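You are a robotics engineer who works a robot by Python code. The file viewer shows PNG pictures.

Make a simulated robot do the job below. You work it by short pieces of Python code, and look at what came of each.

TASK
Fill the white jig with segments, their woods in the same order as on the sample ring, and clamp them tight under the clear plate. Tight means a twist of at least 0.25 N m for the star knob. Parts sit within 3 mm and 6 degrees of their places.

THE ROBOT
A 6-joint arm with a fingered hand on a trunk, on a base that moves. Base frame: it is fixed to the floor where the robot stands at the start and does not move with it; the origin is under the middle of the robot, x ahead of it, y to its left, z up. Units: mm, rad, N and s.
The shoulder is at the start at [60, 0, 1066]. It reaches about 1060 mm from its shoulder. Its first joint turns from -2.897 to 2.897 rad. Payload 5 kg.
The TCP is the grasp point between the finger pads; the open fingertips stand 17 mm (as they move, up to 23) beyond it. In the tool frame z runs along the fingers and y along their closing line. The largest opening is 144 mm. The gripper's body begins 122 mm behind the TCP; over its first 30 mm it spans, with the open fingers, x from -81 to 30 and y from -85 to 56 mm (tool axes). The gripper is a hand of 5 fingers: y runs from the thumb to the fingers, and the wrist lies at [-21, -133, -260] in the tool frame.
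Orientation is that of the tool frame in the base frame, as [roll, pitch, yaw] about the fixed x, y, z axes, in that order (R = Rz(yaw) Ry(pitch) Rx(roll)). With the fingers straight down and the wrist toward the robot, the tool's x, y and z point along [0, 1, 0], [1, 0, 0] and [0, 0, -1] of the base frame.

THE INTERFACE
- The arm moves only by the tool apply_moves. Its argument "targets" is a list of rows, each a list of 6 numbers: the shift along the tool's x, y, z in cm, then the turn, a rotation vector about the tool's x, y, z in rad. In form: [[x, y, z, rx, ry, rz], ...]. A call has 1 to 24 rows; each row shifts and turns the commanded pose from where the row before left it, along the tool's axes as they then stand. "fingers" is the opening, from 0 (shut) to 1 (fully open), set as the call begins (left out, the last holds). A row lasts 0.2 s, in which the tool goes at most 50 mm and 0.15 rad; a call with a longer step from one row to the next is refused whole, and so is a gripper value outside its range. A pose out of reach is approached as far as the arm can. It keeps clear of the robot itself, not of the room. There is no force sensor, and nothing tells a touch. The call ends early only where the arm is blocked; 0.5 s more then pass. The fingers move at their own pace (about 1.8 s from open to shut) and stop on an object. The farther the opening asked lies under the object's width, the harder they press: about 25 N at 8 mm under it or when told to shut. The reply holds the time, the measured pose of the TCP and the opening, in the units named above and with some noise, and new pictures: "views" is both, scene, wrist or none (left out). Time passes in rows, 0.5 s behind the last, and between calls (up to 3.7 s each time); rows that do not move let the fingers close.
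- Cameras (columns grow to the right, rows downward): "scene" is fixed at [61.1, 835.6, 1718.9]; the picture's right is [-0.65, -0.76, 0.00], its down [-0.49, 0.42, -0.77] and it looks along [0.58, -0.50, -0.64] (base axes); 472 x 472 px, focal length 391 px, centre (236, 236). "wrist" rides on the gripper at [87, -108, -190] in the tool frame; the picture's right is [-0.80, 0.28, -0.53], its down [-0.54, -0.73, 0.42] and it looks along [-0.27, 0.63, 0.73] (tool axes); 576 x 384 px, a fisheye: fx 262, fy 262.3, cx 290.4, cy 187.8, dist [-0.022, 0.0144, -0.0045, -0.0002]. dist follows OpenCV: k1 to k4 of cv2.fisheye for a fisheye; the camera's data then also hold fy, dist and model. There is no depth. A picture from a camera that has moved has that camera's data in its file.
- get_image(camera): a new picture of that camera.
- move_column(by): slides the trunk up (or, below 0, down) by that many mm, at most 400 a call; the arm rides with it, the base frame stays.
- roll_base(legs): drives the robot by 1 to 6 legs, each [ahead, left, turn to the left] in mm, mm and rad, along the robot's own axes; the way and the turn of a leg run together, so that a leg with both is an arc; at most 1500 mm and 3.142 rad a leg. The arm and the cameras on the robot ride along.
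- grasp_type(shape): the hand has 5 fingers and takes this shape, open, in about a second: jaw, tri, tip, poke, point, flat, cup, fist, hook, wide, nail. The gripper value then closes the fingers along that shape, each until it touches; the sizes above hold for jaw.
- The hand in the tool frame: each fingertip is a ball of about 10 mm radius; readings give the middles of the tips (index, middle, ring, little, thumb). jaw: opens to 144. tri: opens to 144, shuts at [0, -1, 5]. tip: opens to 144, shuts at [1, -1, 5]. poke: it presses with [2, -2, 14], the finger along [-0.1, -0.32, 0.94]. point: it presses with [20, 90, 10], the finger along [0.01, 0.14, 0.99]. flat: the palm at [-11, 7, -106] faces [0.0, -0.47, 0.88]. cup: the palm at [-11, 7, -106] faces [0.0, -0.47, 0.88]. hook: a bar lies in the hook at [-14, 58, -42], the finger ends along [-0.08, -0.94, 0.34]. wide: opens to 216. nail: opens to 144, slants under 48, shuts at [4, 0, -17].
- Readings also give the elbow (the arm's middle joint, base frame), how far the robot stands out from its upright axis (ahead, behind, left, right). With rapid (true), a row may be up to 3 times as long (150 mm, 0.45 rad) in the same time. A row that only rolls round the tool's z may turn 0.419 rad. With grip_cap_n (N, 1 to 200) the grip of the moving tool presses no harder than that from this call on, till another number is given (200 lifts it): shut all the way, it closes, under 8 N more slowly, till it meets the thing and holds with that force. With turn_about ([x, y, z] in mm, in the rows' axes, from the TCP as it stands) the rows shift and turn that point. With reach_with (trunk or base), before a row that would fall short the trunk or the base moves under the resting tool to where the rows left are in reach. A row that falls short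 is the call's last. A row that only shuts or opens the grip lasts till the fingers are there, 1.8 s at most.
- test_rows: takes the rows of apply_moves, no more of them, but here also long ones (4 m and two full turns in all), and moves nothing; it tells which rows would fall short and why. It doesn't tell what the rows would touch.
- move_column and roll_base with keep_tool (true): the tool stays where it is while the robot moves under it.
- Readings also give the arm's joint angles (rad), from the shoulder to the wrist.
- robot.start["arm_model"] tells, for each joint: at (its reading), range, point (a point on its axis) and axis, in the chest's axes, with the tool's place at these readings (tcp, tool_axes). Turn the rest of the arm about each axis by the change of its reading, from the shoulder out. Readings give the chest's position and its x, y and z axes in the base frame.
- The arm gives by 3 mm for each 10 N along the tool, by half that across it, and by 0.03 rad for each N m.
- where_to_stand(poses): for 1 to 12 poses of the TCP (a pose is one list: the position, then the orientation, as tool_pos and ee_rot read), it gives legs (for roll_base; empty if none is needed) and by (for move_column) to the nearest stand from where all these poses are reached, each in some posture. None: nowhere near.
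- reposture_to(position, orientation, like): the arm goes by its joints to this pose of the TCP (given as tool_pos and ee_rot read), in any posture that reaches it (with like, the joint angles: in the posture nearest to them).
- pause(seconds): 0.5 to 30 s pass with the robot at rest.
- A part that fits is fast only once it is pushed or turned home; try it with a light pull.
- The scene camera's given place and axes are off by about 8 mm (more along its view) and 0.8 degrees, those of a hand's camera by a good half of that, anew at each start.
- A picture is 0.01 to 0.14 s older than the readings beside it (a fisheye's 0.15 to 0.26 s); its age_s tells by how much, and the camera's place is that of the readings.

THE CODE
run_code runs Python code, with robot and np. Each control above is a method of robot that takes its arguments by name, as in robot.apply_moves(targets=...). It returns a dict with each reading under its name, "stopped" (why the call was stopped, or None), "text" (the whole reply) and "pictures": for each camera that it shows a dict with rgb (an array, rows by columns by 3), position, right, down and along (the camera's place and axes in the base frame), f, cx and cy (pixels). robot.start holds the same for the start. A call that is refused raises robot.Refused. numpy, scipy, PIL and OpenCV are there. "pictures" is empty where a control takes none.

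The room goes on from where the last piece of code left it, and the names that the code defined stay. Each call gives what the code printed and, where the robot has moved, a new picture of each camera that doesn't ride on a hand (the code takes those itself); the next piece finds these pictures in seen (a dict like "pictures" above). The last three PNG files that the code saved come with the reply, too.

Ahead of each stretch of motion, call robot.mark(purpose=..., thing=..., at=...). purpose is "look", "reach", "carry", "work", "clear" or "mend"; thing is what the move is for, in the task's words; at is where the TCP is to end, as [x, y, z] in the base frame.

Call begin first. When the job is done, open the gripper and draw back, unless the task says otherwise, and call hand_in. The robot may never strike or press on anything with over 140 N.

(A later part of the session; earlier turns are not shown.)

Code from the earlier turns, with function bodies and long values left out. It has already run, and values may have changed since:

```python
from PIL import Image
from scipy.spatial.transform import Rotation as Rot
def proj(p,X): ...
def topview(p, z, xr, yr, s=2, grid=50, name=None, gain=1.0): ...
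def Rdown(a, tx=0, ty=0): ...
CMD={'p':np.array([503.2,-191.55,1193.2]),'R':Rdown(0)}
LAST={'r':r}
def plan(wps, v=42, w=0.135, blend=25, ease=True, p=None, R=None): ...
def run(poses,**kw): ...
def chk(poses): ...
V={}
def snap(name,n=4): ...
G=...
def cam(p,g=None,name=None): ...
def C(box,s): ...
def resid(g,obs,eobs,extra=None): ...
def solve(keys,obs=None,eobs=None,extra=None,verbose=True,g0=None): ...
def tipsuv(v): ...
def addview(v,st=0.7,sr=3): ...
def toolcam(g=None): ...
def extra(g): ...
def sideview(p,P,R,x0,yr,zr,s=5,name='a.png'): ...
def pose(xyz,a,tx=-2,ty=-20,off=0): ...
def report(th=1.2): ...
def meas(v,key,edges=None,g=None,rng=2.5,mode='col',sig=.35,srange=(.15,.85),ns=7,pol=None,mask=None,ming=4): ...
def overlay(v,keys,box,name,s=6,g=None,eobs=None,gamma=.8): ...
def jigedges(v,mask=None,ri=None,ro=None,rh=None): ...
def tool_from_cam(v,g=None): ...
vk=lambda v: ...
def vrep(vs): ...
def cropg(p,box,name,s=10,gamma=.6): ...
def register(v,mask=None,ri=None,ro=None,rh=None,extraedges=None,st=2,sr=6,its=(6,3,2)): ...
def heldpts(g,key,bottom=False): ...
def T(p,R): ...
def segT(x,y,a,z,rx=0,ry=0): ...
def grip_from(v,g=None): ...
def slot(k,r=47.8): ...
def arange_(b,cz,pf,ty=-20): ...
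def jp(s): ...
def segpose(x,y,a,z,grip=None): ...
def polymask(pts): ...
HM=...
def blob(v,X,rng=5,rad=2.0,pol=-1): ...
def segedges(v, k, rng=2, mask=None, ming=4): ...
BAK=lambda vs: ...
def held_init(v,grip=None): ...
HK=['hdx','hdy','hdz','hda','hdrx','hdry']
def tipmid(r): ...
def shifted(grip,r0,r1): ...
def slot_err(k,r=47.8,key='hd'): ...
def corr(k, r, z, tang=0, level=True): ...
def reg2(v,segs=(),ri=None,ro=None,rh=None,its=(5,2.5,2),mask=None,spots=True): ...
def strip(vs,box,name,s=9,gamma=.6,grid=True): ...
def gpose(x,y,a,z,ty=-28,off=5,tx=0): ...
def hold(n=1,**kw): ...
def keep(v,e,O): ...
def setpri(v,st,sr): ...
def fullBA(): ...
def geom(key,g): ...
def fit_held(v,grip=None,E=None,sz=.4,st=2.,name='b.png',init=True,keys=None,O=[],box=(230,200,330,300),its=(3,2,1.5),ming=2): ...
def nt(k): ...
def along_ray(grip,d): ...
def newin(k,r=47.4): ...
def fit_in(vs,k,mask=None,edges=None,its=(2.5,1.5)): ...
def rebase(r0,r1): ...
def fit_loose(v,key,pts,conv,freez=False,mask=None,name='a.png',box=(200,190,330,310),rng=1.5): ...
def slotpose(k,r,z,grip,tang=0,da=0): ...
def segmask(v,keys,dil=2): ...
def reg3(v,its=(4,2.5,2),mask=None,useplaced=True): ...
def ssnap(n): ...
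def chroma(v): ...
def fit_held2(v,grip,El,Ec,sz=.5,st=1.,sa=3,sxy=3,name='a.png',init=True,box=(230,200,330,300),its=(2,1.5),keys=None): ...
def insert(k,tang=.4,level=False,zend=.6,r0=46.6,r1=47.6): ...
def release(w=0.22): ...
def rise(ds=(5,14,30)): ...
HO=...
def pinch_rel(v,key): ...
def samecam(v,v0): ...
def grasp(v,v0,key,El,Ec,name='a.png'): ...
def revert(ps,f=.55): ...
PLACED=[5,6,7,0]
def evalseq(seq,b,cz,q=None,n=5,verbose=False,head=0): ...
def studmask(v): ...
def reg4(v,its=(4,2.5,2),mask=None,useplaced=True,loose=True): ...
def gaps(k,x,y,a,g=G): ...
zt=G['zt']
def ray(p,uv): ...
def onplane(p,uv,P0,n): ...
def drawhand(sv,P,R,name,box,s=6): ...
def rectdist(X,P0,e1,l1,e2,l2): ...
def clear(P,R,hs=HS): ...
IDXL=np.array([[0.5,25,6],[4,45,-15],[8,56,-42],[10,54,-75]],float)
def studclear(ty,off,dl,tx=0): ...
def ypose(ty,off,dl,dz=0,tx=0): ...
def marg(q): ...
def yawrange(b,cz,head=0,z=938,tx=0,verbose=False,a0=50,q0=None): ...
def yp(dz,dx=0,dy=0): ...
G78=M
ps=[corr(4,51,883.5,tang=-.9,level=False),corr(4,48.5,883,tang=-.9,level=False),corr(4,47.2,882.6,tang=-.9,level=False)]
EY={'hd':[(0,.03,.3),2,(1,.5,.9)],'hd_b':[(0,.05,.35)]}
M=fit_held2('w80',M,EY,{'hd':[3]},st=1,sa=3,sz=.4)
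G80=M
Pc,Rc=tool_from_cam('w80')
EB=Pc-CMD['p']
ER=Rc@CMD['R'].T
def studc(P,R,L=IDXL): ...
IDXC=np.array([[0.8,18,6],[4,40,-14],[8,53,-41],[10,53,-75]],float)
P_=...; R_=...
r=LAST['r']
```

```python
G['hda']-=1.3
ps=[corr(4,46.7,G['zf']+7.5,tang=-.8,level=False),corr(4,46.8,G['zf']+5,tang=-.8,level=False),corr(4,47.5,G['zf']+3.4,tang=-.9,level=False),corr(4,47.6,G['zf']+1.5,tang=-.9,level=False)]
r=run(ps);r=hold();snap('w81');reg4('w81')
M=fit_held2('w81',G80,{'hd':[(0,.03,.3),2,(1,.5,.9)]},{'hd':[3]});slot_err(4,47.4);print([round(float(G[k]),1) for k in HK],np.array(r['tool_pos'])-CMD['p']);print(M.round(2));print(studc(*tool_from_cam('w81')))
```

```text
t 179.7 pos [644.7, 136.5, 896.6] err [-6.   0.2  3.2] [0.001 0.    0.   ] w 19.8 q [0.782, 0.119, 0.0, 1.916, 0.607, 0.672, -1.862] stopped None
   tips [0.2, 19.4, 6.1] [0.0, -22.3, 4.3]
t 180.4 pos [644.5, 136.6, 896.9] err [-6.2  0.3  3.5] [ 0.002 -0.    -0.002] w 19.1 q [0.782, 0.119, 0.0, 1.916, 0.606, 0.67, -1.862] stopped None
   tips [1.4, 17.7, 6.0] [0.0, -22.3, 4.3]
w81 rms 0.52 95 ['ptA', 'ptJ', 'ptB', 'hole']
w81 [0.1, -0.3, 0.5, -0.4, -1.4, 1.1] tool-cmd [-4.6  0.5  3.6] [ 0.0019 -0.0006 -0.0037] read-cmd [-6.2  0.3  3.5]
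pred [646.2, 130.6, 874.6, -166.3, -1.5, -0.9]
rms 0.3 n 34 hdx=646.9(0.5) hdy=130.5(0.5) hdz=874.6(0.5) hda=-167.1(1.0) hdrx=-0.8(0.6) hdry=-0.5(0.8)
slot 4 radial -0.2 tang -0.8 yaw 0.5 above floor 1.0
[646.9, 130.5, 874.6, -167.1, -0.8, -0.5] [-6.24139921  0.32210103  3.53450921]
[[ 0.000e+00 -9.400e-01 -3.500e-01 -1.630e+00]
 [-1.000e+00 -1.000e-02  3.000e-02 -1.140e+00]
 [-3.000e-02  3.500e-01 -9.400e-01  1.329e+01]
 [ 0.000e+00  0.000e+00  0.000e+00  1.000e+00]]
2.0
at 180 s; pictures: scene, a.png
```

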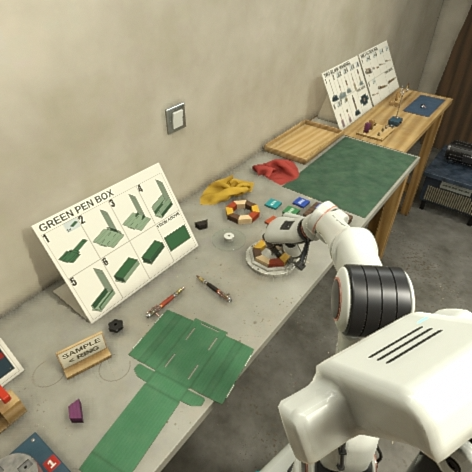

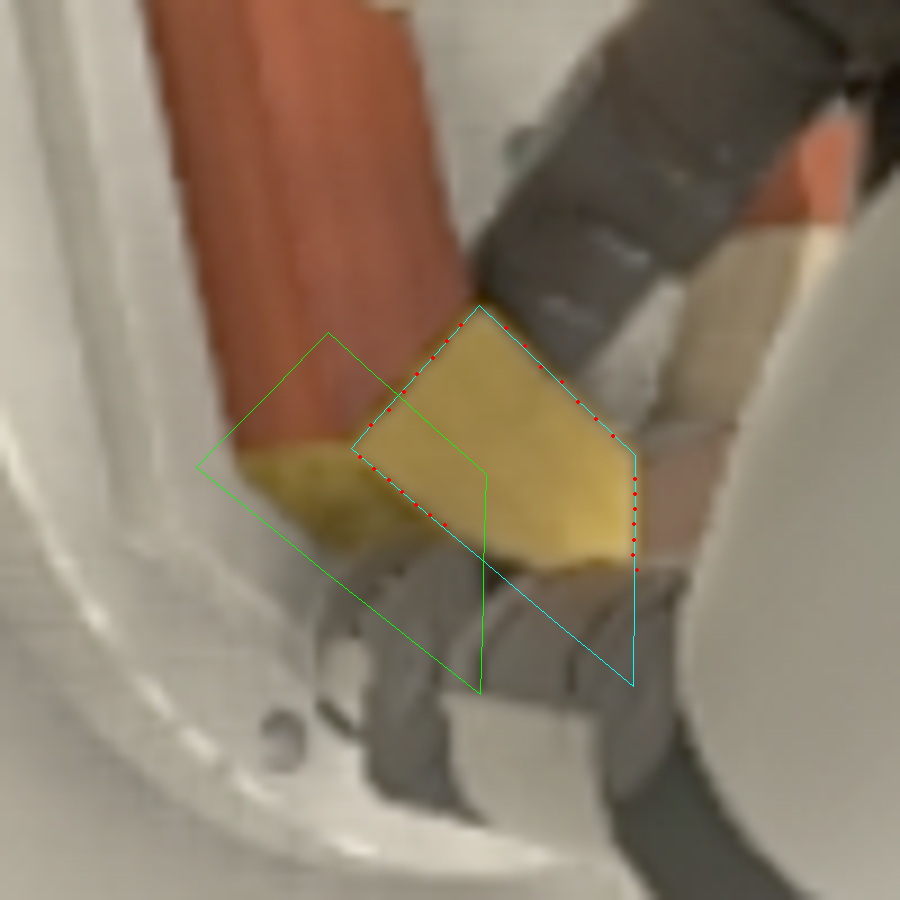

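```python
robot.mark(purpose='clear',thing='yellow segment',at=[645,137,930])
r=release(0.205);r=hold();snap('w82')
strip(['w81','w82'],(240,195,330,310),'a.png',6,grid=False)
```

```text
t 181.9 pos [644.4, 136.7, 896.9] err [-6.3  0.4  3.5] [ 0.002 -0.    -0.   ] w 28.7 q [0.782, 0.119, 0.0, 1.916, 0.606, 0.672, -1.862] stopped None
   tips [0.0, 26.5, 6.2] [-0.2, -25.8, 3.9]
t 182.4 pos [644.4, 136.7, 896.9] err [-6.3  0.4  3.5] [ 0.002 -0.    -0.   ] w 28.7 q [0.782, 0.119, 0.0, 1.916, 0.606, 0.672, -1.862] stopped None
   tips [0.0, 26.5, 6.2] [-0.2, -25.8, 3.9]
at 182 s; pictures: scene, a.png
```

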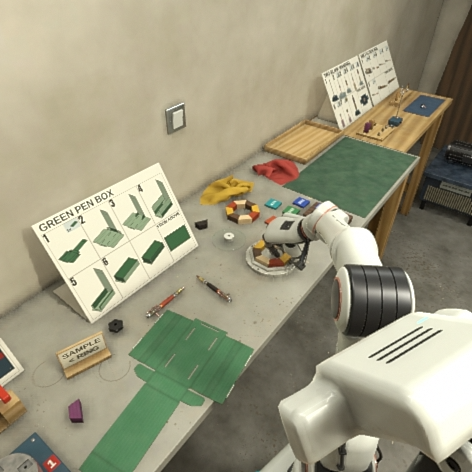

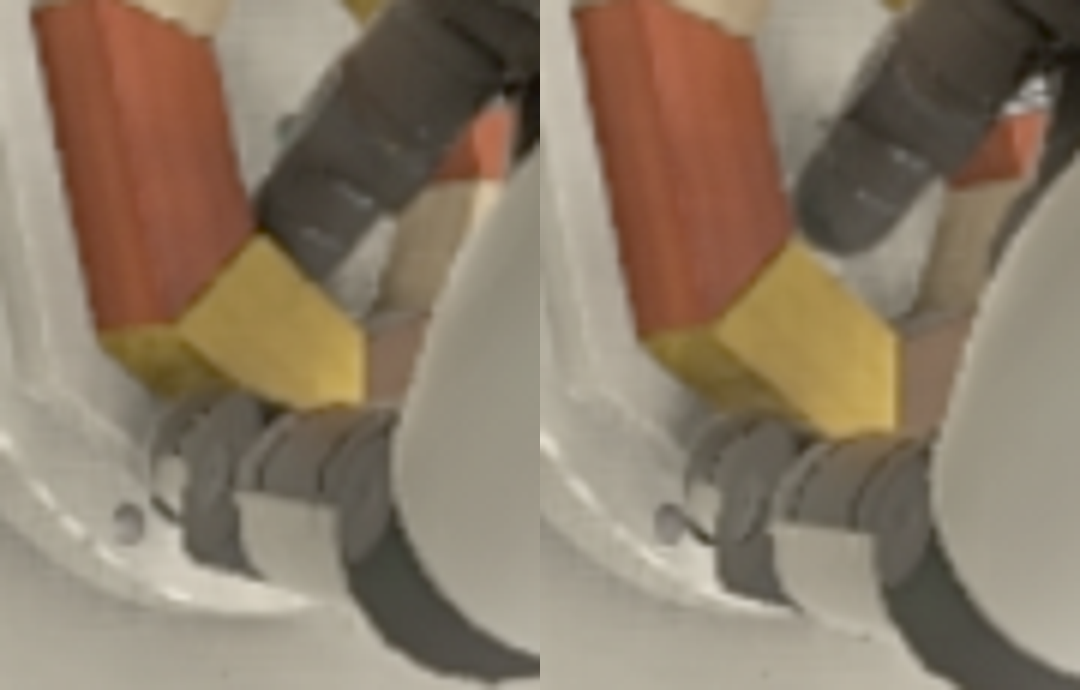

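```python
xh=Rdown(15)[:,0]
p0=CMD['p'].copy();R0=CMD['R'].copy()
r=run([(p0+[0,0,d]+xh*s_,R0) for d,s_ in((5,.3),(14,1),(34,3),(60,7),(70,9))]);r=hold();snap('w83')
newin(4);G['in4x'],G['in4y'],G['in4a']=G['hdx'],G['hdy'],G['hda']%360;PLACED.append(4)
reg4('w83',mask=HO,useplaced=False,its=(5,3,2))
for it in range(2):
    for k in sorted(PLACED): fit_in(['w83'],k,mask=HO|studmask('w83'),its=(2,1.2))
    reg4('w83',mask=HO)
cropg(V['w83'],(130,70,370,330),'a.png',4,gamma=.9)
X=np.array([G['ptHubx'],G['ptHuby'],G['ptHubz']])
for v in V:
    if v[0]=='w' and not v.endswith('c'):
        try: p=cam(V[v],G,v)
        except Exception: continue
        d=X-p['position'];uv=proj(p,X)
        if 20<uv[0]<556 and 10<uv[1]<374 and not HO[int(uv[1]),int(uv[0])] and np.linalg.norm(d)<330: print(v,uv.round(),round(np.linalg.norm(d)),round(np.degrees(np.arcsin(-d[2]/np.linalg.norm(d)))))
```

```text
t 183.9 pos [642.4, 143.6, 968.9] err [-6.  -1.4  5.5] [ 0.001 -0.    -0.   ] w 28.8 q [0.771, 0.04, 0.0, 1.829, 0.417, 0.812, -1.71] stopped None
   tips [0.0, 26.5, 6.2] [-0.2, -25.8, 3.9]
t 184.1 pos [642.4, 143.7, 968.8] err [-6.  -1.3  5.4] [ 0.002 -0.    -0.   ] w 28.8 q [0.771, 0.042, 0.0, 1.829, 0.417, 0.812, -1.71] stopped None
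   tips [0.0, 26.5, 6.2] [-0.2, -25.8, 3.9]
w83 rms 0.57 45 ['ptA', 'ptJ', 'ptB', 'hole', 'hole']
w83 [-0.2, -0.6, -0.6, 1.3, 3.1, 0.1] tool-cmd [-5.3  0.7  4.7] [ 0.0018 -0.0044 -0.0008] read-cmd [-6.  -1.3  5.4]
rms 0.30 n 28 slot 0 radial 0.7 tang -0.3 yaw -0.5 above floor 0.0
rms 0.82 n 28 slot 1 radial 1.2 tang -0.6 yaw 0.2 above floor 0.0
rms 0.28 n 28 slot 2 radial 1.1 tang -0.8 yaw -0.1 above floor 0.0
rms 1.12 n 28 slot 3 radial 0.5 tang -0.7 yaw 0.4 above floor 0.0
rms 0.31 n 28 slot 4 radial 0.6 tang -0.5 yaw 0.9 above floor 0.0
rms 0.85 n 18 slot 5 radial 0.4 tang -0.9 yaw 0.9 above floor 0.0
rms 0.49 n 21 slot 6 radial 0.7 tang -0.7 yaw 1.2 above floor 0.0
rms 0.46 n 13 slot 7 radial -0.9 tang -0.1 yaw -1.9 above floor 0.0
w83 rms 0.47 184 ['ptA', 'ptJ', 'ptB', 'hole', 'hole']
w83 [0.0, -0.7, -0.3, 0.8, 2.1, 0.2] tool-cmd [-5.1  0.6  4.5] [ 0.0022 -0.0034 -0.0011] read-cmd [-6.  -1.3  5.4]
rms 0.29 n 28 slot 0 radial 0.5 tang -0.2 yaw -0.5 above floor 0.0
rms 0.79 n 28 slot 1 radial 1.2 tang -0.5 yaw 0.1 above floor 0.0
rms 0.26 n 28 slot 2 radial 1.1 tang -0.8 yaw -0.1 above floor 0.0
rms 1.11 n 28 slot 3 radial 0.5 tang -0.7 yaw 0.4 above floor 0.0
rms 0.30 n 28 slot 4 radial 0.6 tang -0.6 yaw 0.9 above floor 0.0
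rms 0.81 n 18 slot 5 radial 0.4 tang -1.0 yaw 1.0 above floor 0.0
rms 0.47 n 21 slot 6 radial 0.5 tang -0.8 yaw 1.2 above floor 0.0
rms 0.44 n 13 slot 7 radial -1.0 tang -0.1 yaw -1.9 above floor 0.0
w83 rms 0.47 184 ['ptA', 'ptJ', 'ptB', 'hole', 'hole']
w83 [0.1, -0.7, -0.1, 0.7, 1.5, 0.3] tool-cmd [-5.1  0.5  4.4] [ 0.0025 -0.0029 -0.0011] read-cmd [-6.  -1.3  5.4]
w2 [155.  50.] 295 42
w3 [179.  20.] 261 35
w4 [182.  18.] 262 34
w32 [214. 120.] 245 42
w33 [225. 113.] 233 39
w34 [231. 109.] 230 37
w35 [232. 108.] 230 37
w40 [297. 163.] 322 26
w41 [300. 163.] 319 25
w42 [300. 163.] 318 25
w43 [299. 163.] 318 25
w44 [301. 163.] 317 25
w49 [169. 131.] 321 47
w50 [168. 100.] 211 43
w51 [171.  93.] 209 42
w52 [177.  89.] 206 41
w53 [177.  89.] 206 40
w55 [325. 325.] 322 24
w56 [325. 325.] 322 24
w57 [134. 261.] 179 64
w58 [145. 253.] 167 62
w59 [142. 265.] 164 63
w60 [147. 266.] 157 61
w61 [149. 267.] 158 61
w62 [146. 263.] 157 62
w63 [126. 259.] 185 66
w67 [253.  70.] 319 31
w68 [263.  70.] 312 29
w69 [268.  66.] 308 28
w70 [269.  67.] 309 28
w71 [269.  67.] 309 28
at 184 s; pictures: scene, a.png
```

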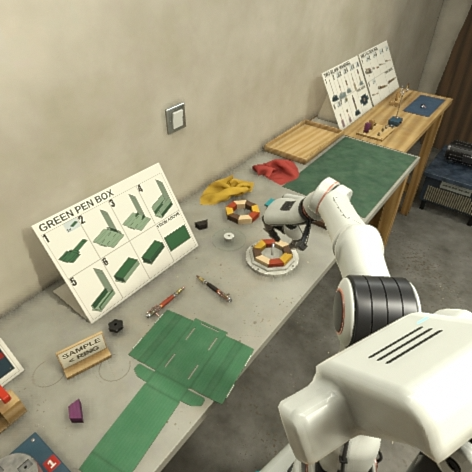

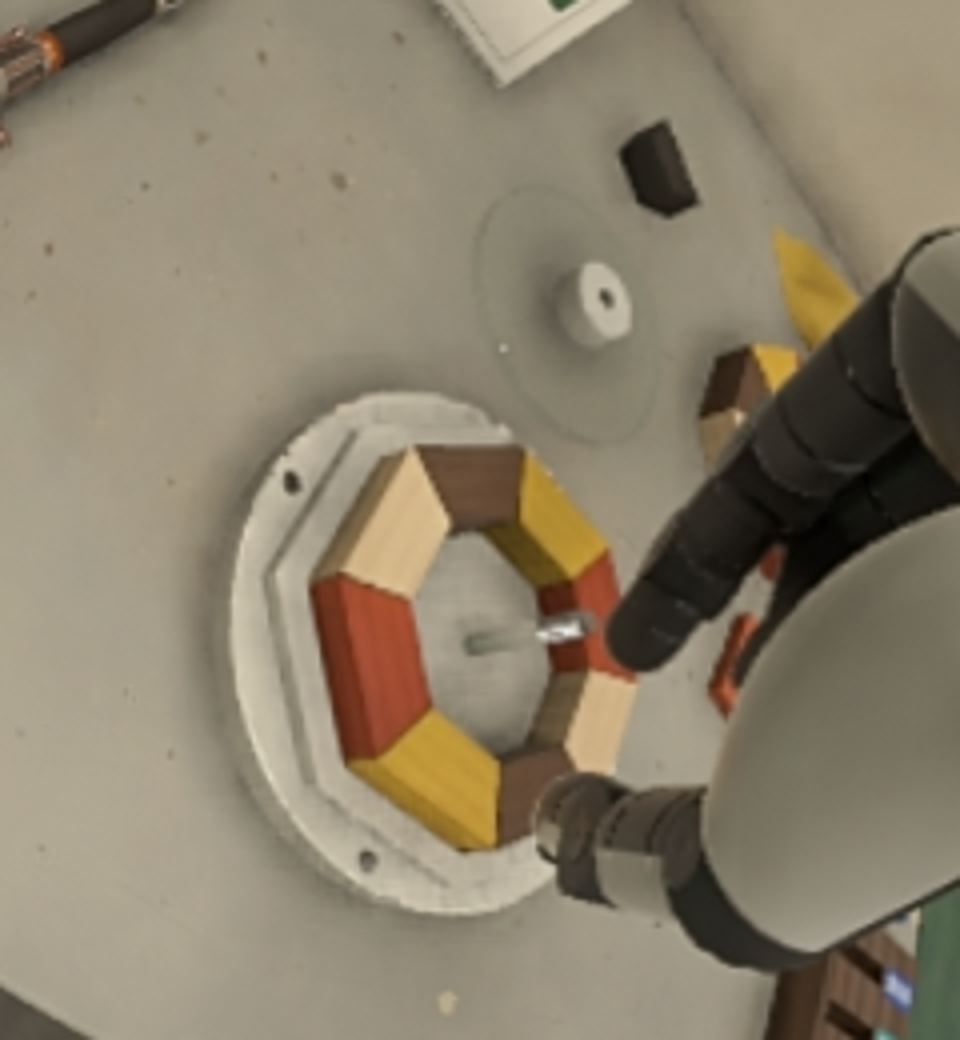

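```python
ssnap('s83')
topview(cam(V['s83'],G,'s83'),zt+28,(600,1040),(-40,270),s=2.4,name='a.png',grid=0)
ims=[]
for v,c_ in (('w57',(134,261)),('w59',(142,265)),('w50',(168,100)),('w32',(214,120)),('w83',(281,145)),('w44',(301,163))):
    box=(c_[0]-45,c_[1]-45,c_[0]+35,c_[1]+45);ims.append(Image.fromarray(V[v]['rgb']).crop(box).resize((480,540),Image.BICUBIC))
o=Image.new('RGB',(1440,1080))
for i,im in enumerate(ims): o.paste(im,(i%3*480,i//3*540))
o.save('b.png')
```

```text
at 184 s; pictures: a.png, b.png
```

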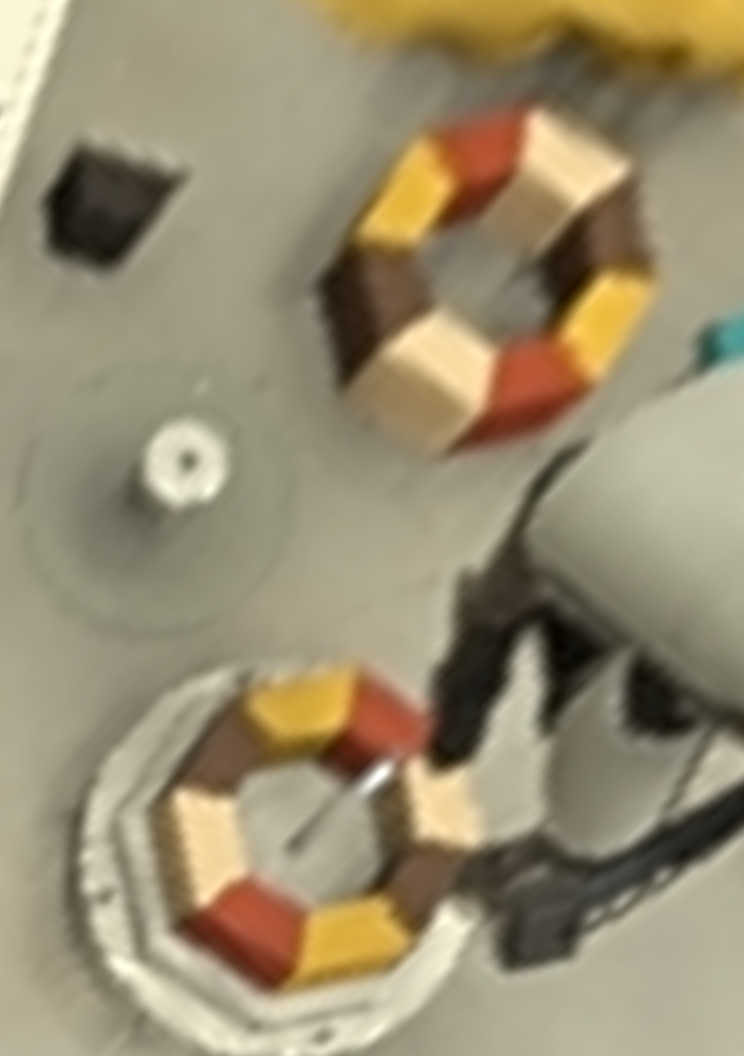

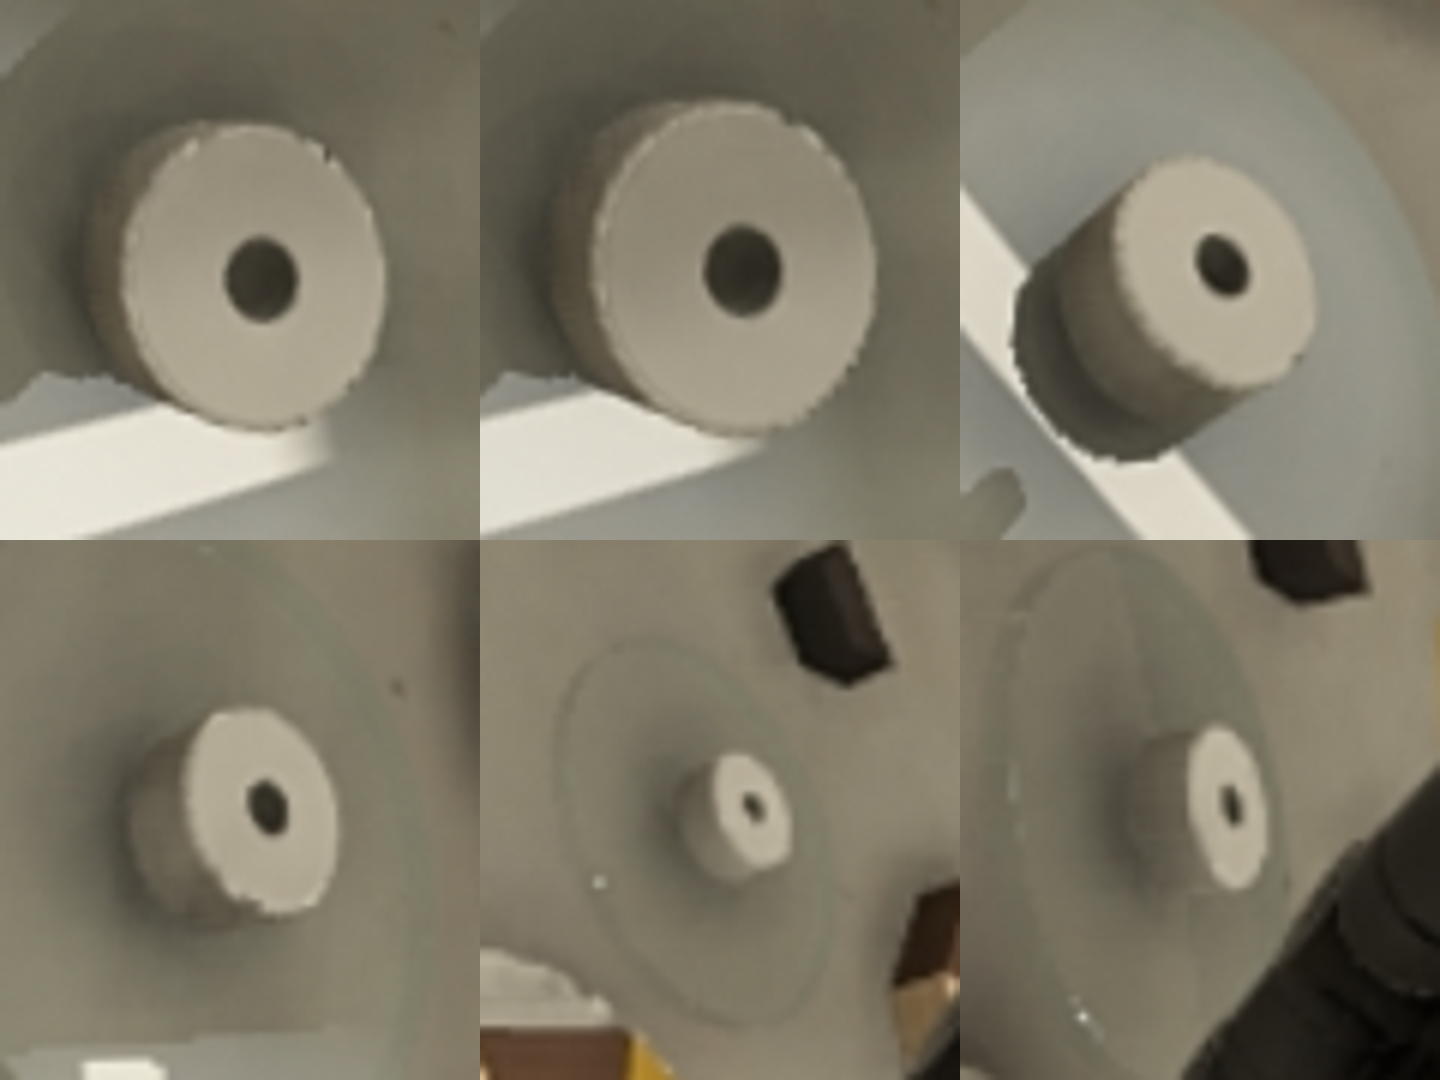

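```python
_geom2=geom
NC=36
def objT(o,g):
    return T([g[o+'x'],g[o+'y'],g[o+'z']],Rot.from_rotvec(np.radians([g[o+'rx'],g[o+'ry'],0])).as_matrix()@Rot.from_euler('z',g.get(o+'a',0),degrees=True).as_matrix())
def geom(key,g):
    if key.startswith('ci:'):
        _,o,rk,hk=key.split(':');th=np.arange(NC)*2*np.pi/NC;M=objT(o,g);h=0 if hk=='0' else g[hk]
        if rk=='star': rr=g['knR']+g['knA']*np.cos(6*th)
        else: rr=g[rk]
        return np.c_[rr*np.cos(th),rr*np.sin(th),np.full(NC,h)]@M[:3,:3].T+M[:3,3]
    return _geom2(key,g)
def facing(v,key,lim=.25,sgn=1):
    P=geom(key,G);c=P.mean(0);cp=cam(V[v],G,v)['position'];d=(cp-c)*[1,1,0];d/=np.linalg.norm(d)
    return [i for i in range(NC) if sgn*((P[i]+P[(i+1)%NC])/2-c)@d/np.linalg.norm(P[i]-c)>lim]
def cmeas(v,key,edges=None,**kw): return meas(v,key,edges,srange=(.5,.5),ns=1,**kw)
G.update(plx=853.5,ply=186.1,plz=zt,plrx=0.,plry=0.,hubR=17.,holeR=4.7,hubH=22.5,plT=4.,plR=57.)
HT,HH,HB,PTp,PB='ci:pl:hubR:hubH','ci:pl:holeR:hubH','ci:pl:hubR:plT','ci:pl:plR:plT','ci:pl:plR:0'
vs=['w57','w58','w59','w60','w63','w50','w51','w32','w33','w83','w44','w67','w78']
for rg in (5,3,2,1.5):
    e=[]
    for v in vs: e+=cmeas(v,HT,rng=rg,pol=-1,mask=HM,ming=3)+cmeas(v,HH,rng=min(rg,3),pol=1,mask=HM,ming=3)
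    solve(['plx','ply','hubH','hubR','holeR'],[],e)
for v in vs:
    ee=[x for x in e if x[0]==v];print(v,np.sqrt(np.mean(resid(G,[],ee)**2)).round(2),end='; ')
overlay('w50',[HT,HH,HB,PTp,PB],(90,30,230,180),'a.png',7,gamma=.9)
overlay('w83',[HT,HH,HB,PTp,PB],(240,105,310,190),'b.png',12,gamma=.9)
overlay('w59',[HT,HH,HB,PTp,PB],(30,160,220,360),'c.png',5,gamma=.9)
```

```text
rms 1.45 n 927 plx=854.4(0.0) ply=186.8(0.0) hubH=21.6(0.0) hubR=16.5(0.0) holeR=4.3(0.0)
rms 1.43 n 935 plx=854.4(0.0) ply=186.8(0.0) hubH=21.6(0.0) hubR=16.5(0.0) holeR=4.4(0.0)
rms 1.21 n 912 plx=854.4(0.0) ply=186.7(0.0) hubH=21.6(0.0) hubR=16.6(0.0) holeR=4.4(0.0)
rms 1.09 n 893 plx=854.4(0.0) ply=186.7(0.0) hubH=21.6(0.0) hubR=16.6(0.0) holeR=4.4(0.0)
w57 1.08; w58 0.92; w59 1.33; w60 1.48; w63 1.89; w50 1.36; w51 1.5; w32 0.7; w33 0.9; w83 0.52; w44 0.71; w67 0.85; w78 0.61;
at 184 s; pictures: a.png, b.png, c.png
```

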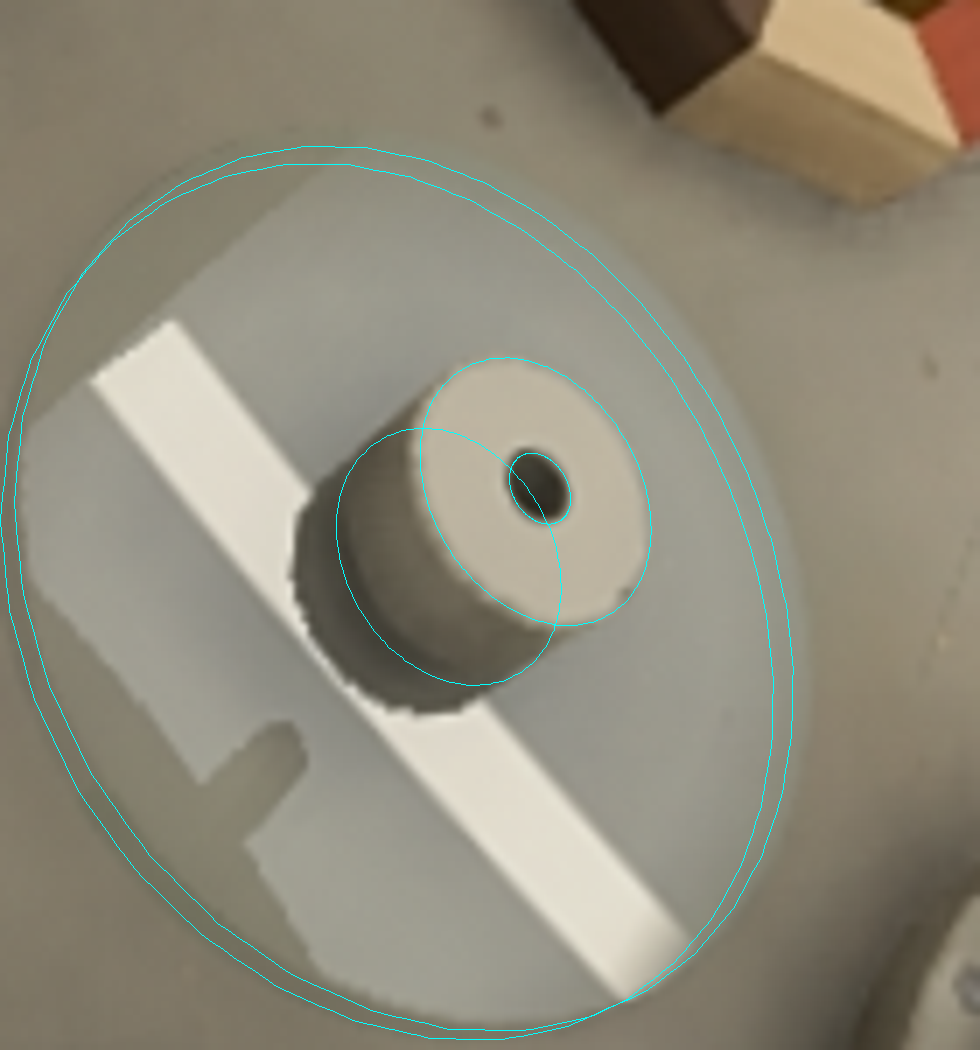

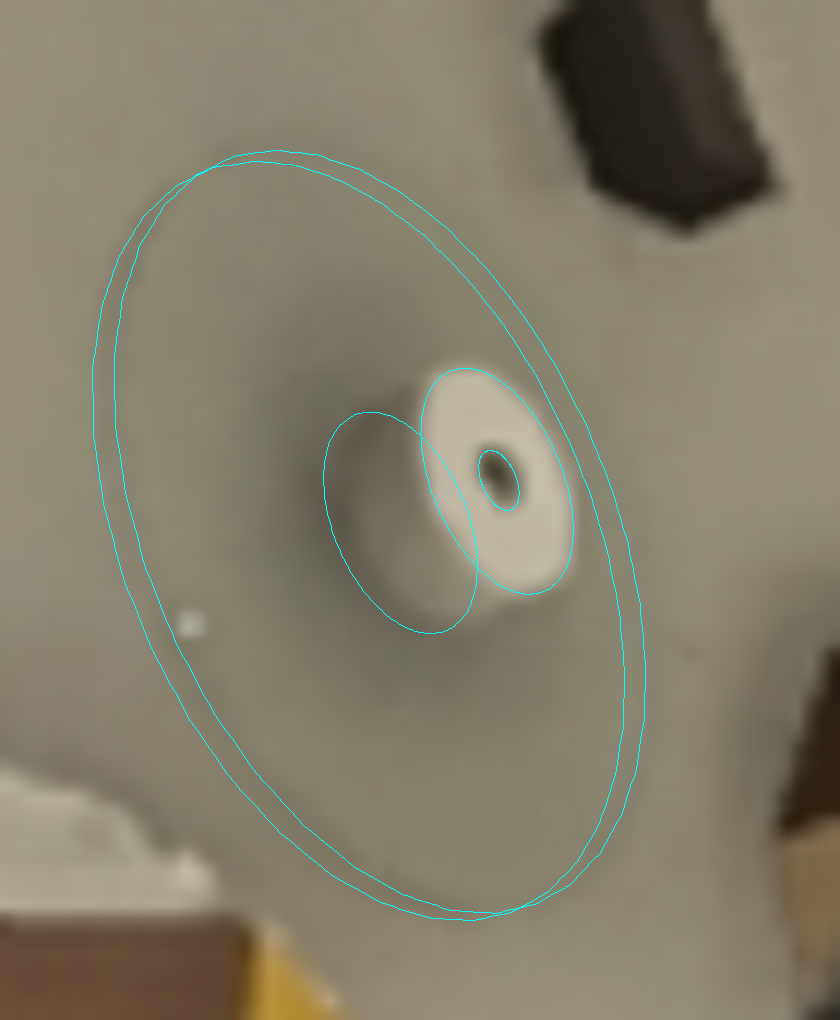

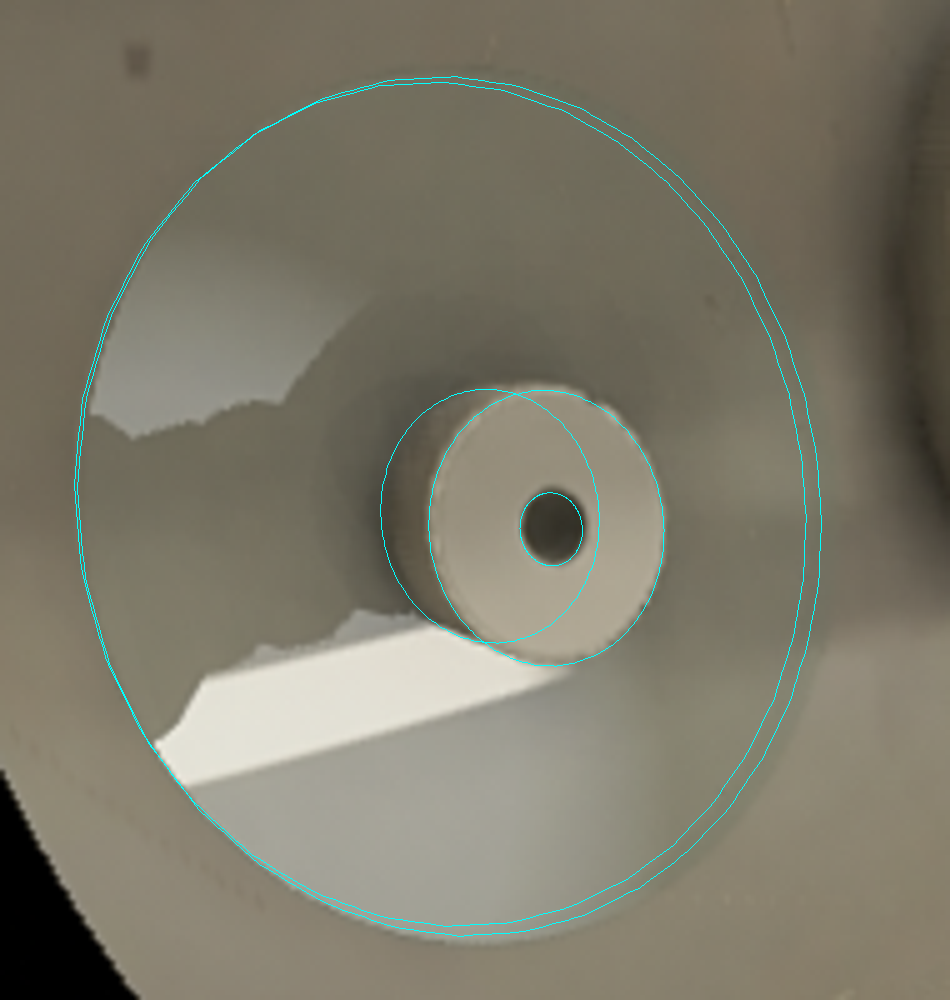

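```python
G.update(plT=5.5,plR=58.)
robot.mark(purpose='reach',thing='clear plate',at=[854,183,882])
r=robot.grasp_type(shape='tri');LAST['r']=r;print(r['fingertips'],r['gripper_width'],r['tool_pos'])
BIAS=np.array([-4.5,-1.9,3.5])
PC=np.array([-3.,-1.,5.5])   # expected hub centre in the tool frame
def tpose(xyz,a,pc=None,tx=0,ty=0):
    R=Rdown(a,tx,ty);return np.array(xyz,float)-R@(PC if pc is None else pc)-BIAS,R
hv=tpose([G['plx'],G['ply'],zt+17+26],0)
ps=plan([(np.array([770,168,965.]),Rdown(6,0,-8)),tpose([G['plx']-8,G['ply']-2,zt+17+60],0),hv],v=42,blend=20);chk(ps)
for p_,R_ in ps: print(p_.round(0),{k:v[0] for k,v in clear(p_+BIAS,R_).items()})
```

```text
[[11.5, 79.7, 4.9], [-13.2, 78.4, 6.1], [-34.4, -10.2, -78.5], [-51.9, -11.8, -86.6], [0.1, -81.3, 2.5]] 133.6 [642.2, 144.0, 969.0]
rows 7 max dq 0.17 max err 0.0 min|q5| 0.82 end q [ 0.53  0.66  0.    1.1   0.15  0.99 -0.98]
[671. 149. 964.] {'card1': 239, 'card2': 697, 'sign': 487, 'thandle': 650}
[711. 157. 964.] {'card1': 207, 'card2': 683, 'sign': 473, 'thandle': 639}
[751. 164. 965.] {'card1': 176, 'card2': 668, 'sign': 465, 'thandle': 632}
[790. 173. 959.] {'card1': 145, 'card2': 653, 'sign': 456, 'thandle': 627}
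[827. 183. 946.] {'card1': 116, 'card2': 636, 'sign': 447, 'thandle': 621}
[854. 190. 925.] {'card1': 95, 'card2': 623, 'sign': 437, 'thandle': 615}
[860. 192. 904.] {'card1': 87, 'card2': 616, 'sign': 428, 'thandle': 610}
at 185 s; pictures: scene
```

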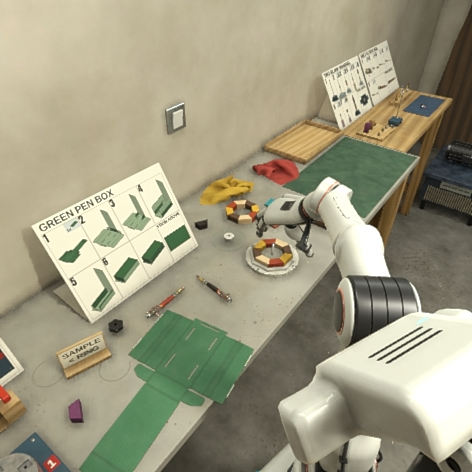

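```python
PC=np.array([-.7,.5,5.3])
hv=tpose([G['plx'],G['ply'],zt+17+24],0)
ps=plan([(np.array([770,168,965.]),Rdown(6,0,-8)),tpose([G['plx']-8,G['ply']-2,zt+17+60],0),hv],v=38,blend=20)
r=run(ps,fingers=0.35);r=hold();snap('w84');addview('w84',2,6);print(r['fingertips'])
Image.fromarray(V['w84']['rgb']).resize((1152,768),Image.BICUBIC).save('b.png')
overlay('w84',[HT,HH,HB,PTp],(200,170,340,310),'a.png',7,gamma=.8)
```

```text
t 189.4 pos [854.6, 187.9, 905.2] err [-3.8 -1.4  3.3] [-0.001  0.002 -0.002] w 49.9 q [0.538, 0.641, 0.0, 1.121, 0.154, 0.991, -0.993] stopped None
   tips [12.7, 34.5, 5.7] [0.1, -35.7, 3.8]
t 190.4 pos [853.5, 187.1, 904.7] err [-4.9 -2.2  2.8] [-0.003  0.001 -0.011] w 50.5 q [0.536, 0.639, 0.0, 1.122, 0.148, 0.988, -0.979] stopped None
   tips [12.7, 34.5, 5.7] [-0.2, -37.5, 3.6]
[[12.7, 34.5, 5.7], [-12.5, 34.6, 4.9], [-35.3, -9.8, -78.8], [-51.9, -11.8, -86.6], [-0.2, -37.5, 3.6]]
at 190 s; pictures: scene, b.png, a.png
```

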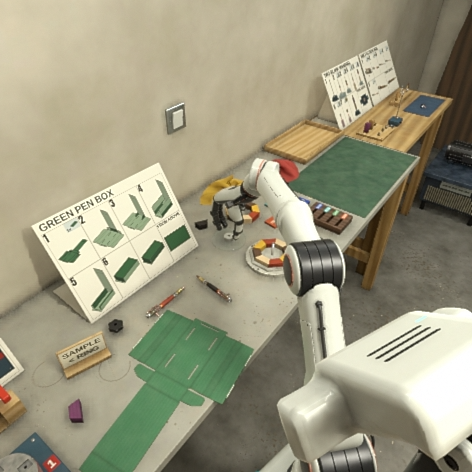

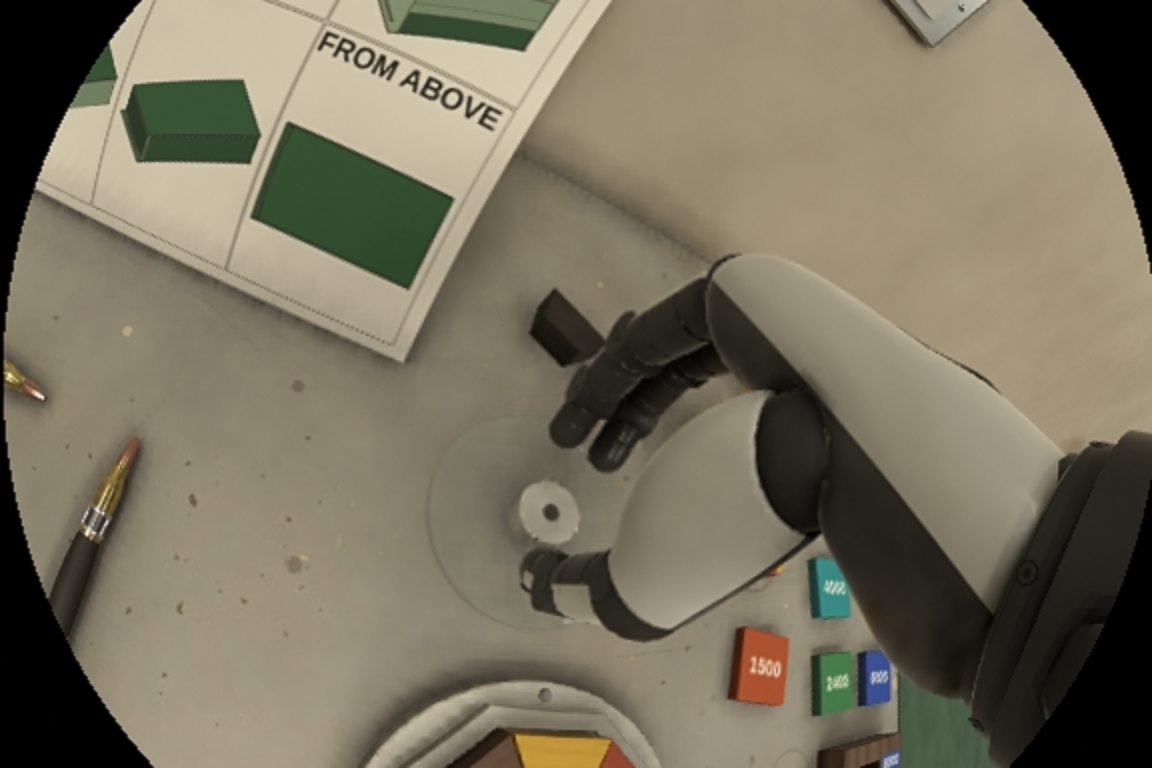

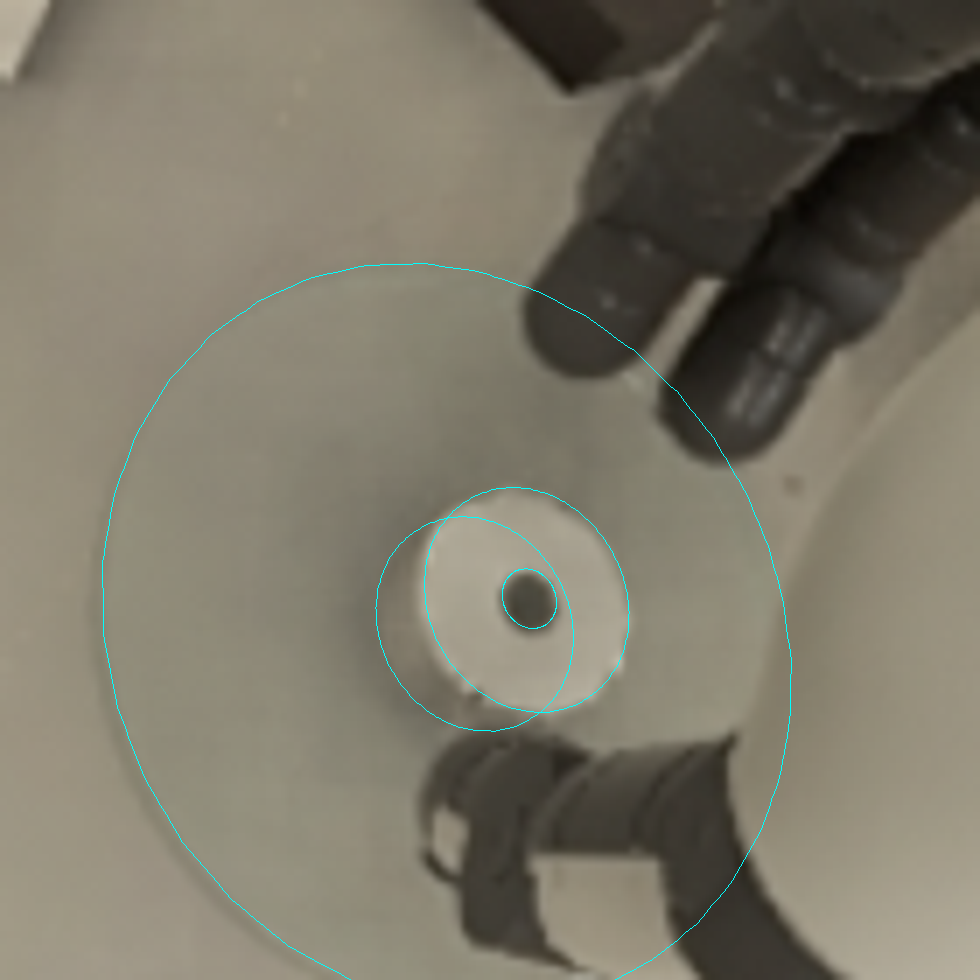

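```python
HMT=HM.copy()
def spots(v,mask,keys=(('ptA',0,1,3),('ptK',0,-1,1.3),('ptJ',0,-1,1.3),('ptC',0,-1,1.5),('ptB',0,-1,2),('ptD',0,1,2),('ptE',0,-1,2),('hole',0,-1,3),('hole',1,-1,3),('hole',2,-1,3),('hole',3,-1,3))):
    O=[]
    for k,i,pol,rad in keys:
        X=geom(k,G)[i];uv=blob(v,X,3,rad,pol)
        if uv is not None and not mask[int(uv[1]),int(uv[0])] and np.linalg.norm(uv-proj(cam(V[v],G,v),X))<2.8: O.append((v,k,i,uv,.4))
    return O
def reghub(v):
    addview(v,2,6)
    for rg in (3,2,1.5):
        e=cmeas(v,HT,rng=rg,pol=-1,ming=3)+cmeas(v,HH,rng=rg,pol=1,ming=3)+meas(v,'ro',pol=-1,mask=HO,rng=rg)+sum([meas(v,'in%d'%k,mask=HO,rng=rg,sig=.6,ns=5) for k in (0,1,7)],[])
        O=spots(v,HO);s=solve(vk(v),O,e,verbose=False)
    print(np.sqrt(np.mean(s.fun**2)).round(2),[o[1] for o in O]);vrep([v]);P,R=tool_from_cam(v)
    print('hub axis in tool',(R.T@(np.array([G['plx'],G['ply'],zt+17])-P)).round(1),'tip heights',[round(float((P+R@np.array(V[v]['r']['fingertips'][i]))[2]-zt),1) for i in (0,1,4)]);return e
e=reghub('w84')
```

```text
0.76 ['ptB', 'ptD', 'ptE', 'hole']
w84 [-0.7, 1.4, 2.5, 5.4, 3.8, 1.0] tool-cmd [-3.3 -1.   2. ] [-0.0013 -0.0057 -0.0101] read-cmd [-4.9 -2.2  2.8]
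hub axis in tool [-1.6 -0.9 27.8] tip heights [39.2, 40.1, 40.9]
at 190 s; pictures: none, as the robot has not moved
```

```python
P,R=tool_from_cam('w84')
tg=(CMD['p']+R@np.array([-1.6,-1.3,0])+[0,0,-22.4],CMD['R'])
r=run([(tg[0]+[0,0,11],tg[1]),(tg[0]+[0,0,3],tg[1]),tg]);r=hold();snap('w85');e=reghub('w85')
overlay('w85',[HT,HH,HB,PTp],(210,170,350,310),'a.png',7,gamma=.8,eobs=e)
```

```text
t 191.3 pos [853.1, 183.8, 885.2] err [-4.  -3.9  5.7] [-0.001  0.001 -0.011] w 50.7 q [0.541, 0.649, 0.0, 1.154, 0.182, 0.944, -0.997] stopped None
   tips [12.7, 34.5, 5.7] [-0.2, -37.5, 3.6]
t 191.8 pos [853.1, 183.8, 885.2] err [-4.  -3.9  5.7] [-0.001  0.001 -0.011] w 50.8 q [0.541, 0.649, 0.0, 1.154, 0.182, 0.944, -0.997] stopped None
   tips [12.7, 34.5, 5.7] [-0.2, -37.5, 3.6]
0.8 ['ptB', 'ptD', 'ptE', 'hole']
w85 [-0.3, 1.2, 0.5, 4.0, 2.5, -1.1] tool-cmd [-3.3 -3.   4.8] [-0.0025 -0.0018 -0.011 ] read-cmd [-4.  -3.9  5.7]
hub axis in tool [2.  0.6 8.2] tip heights [19.5, 20.4, 21.5]
at 192 s; pictures: scene, a.png
```

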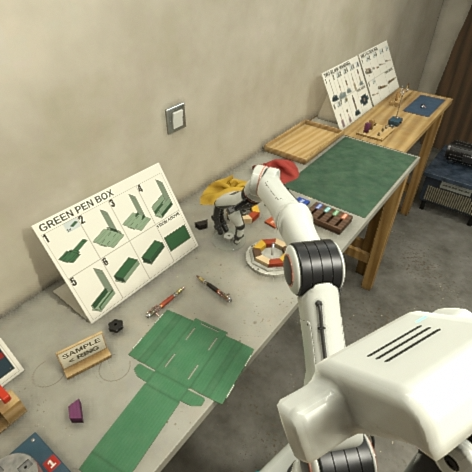

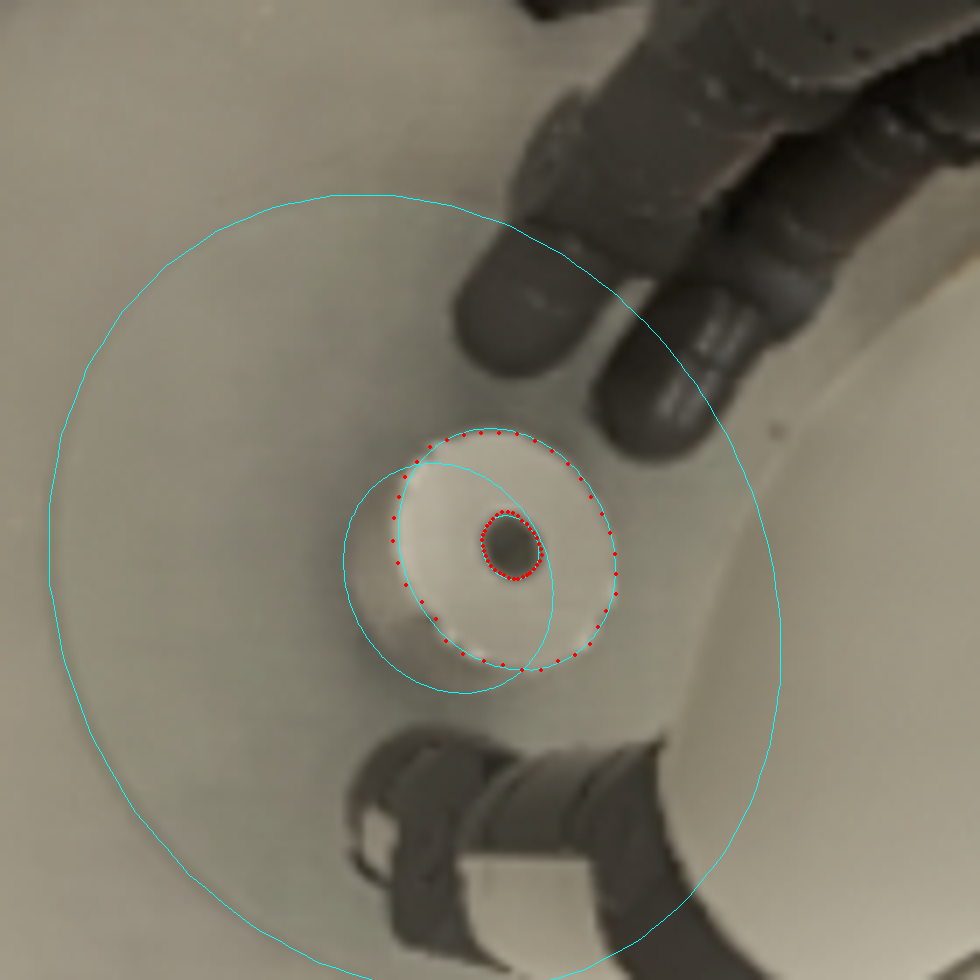

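```python
P,R=tool_from_cam('w85')
r=run([(CMD['p']+R@np.array([1.3,.2,0])+[0,0,-2.6],CMD['R'])]);r=hold();snap('w86');e=reghub('w86');print(r['fingertips'])
overlay('w86',[HT,HH,HB,PTp],(210,170,350,310),'a.png',7,gamma=.8)
```

```text
t 192.5 pos [853.3, 184.1, 884.9] err [-4.  -4.9  8. ] [-0.003  0.001 -0.011] w 50.4 q [0.539, 0.649, 0.0, 1.155, 0.18, 0.942, -0.993] stopped None
   tips [12.1, 36.0, 5.4] [-1.4, -36.9, 3.3]
t 193.2 pos [853.4, 184.4, 885.0] err [-3.9 -4.6  8.1] [-0.001  0.005 -0.009] w 48.4 q [0.539, 0.651, 0.0, 1.15, 0.175, 0.948, -0.991] stopped None
   tips [12.6, 35.5, 6.1] [-1.5, -36.3, 4.4]
0.79 ['ptB', 'ptD', 'ptE', 'hole']
w86 [0.3, 2.1, 2.3, 2.5, 2.1, -2.2] tool-cmd [-3.4 -3.2  7.6] [-0.0021  0.0019 -0.0103] read-cmd [-3.9 -4.6  8.1]
hub axis in tool [0.9 0.5 8.4] tip heights [19.2, 20.5, 21.1]
[[12.6, 35.5, 6.1], [-12.5, 34.6, 4.9], [-35.3, -9.8, -78.8], [-51.9, -11.8, -86.6], [-1.5, -36.3, 4.4]]
at 193 s; pictures: scene, a.png
```

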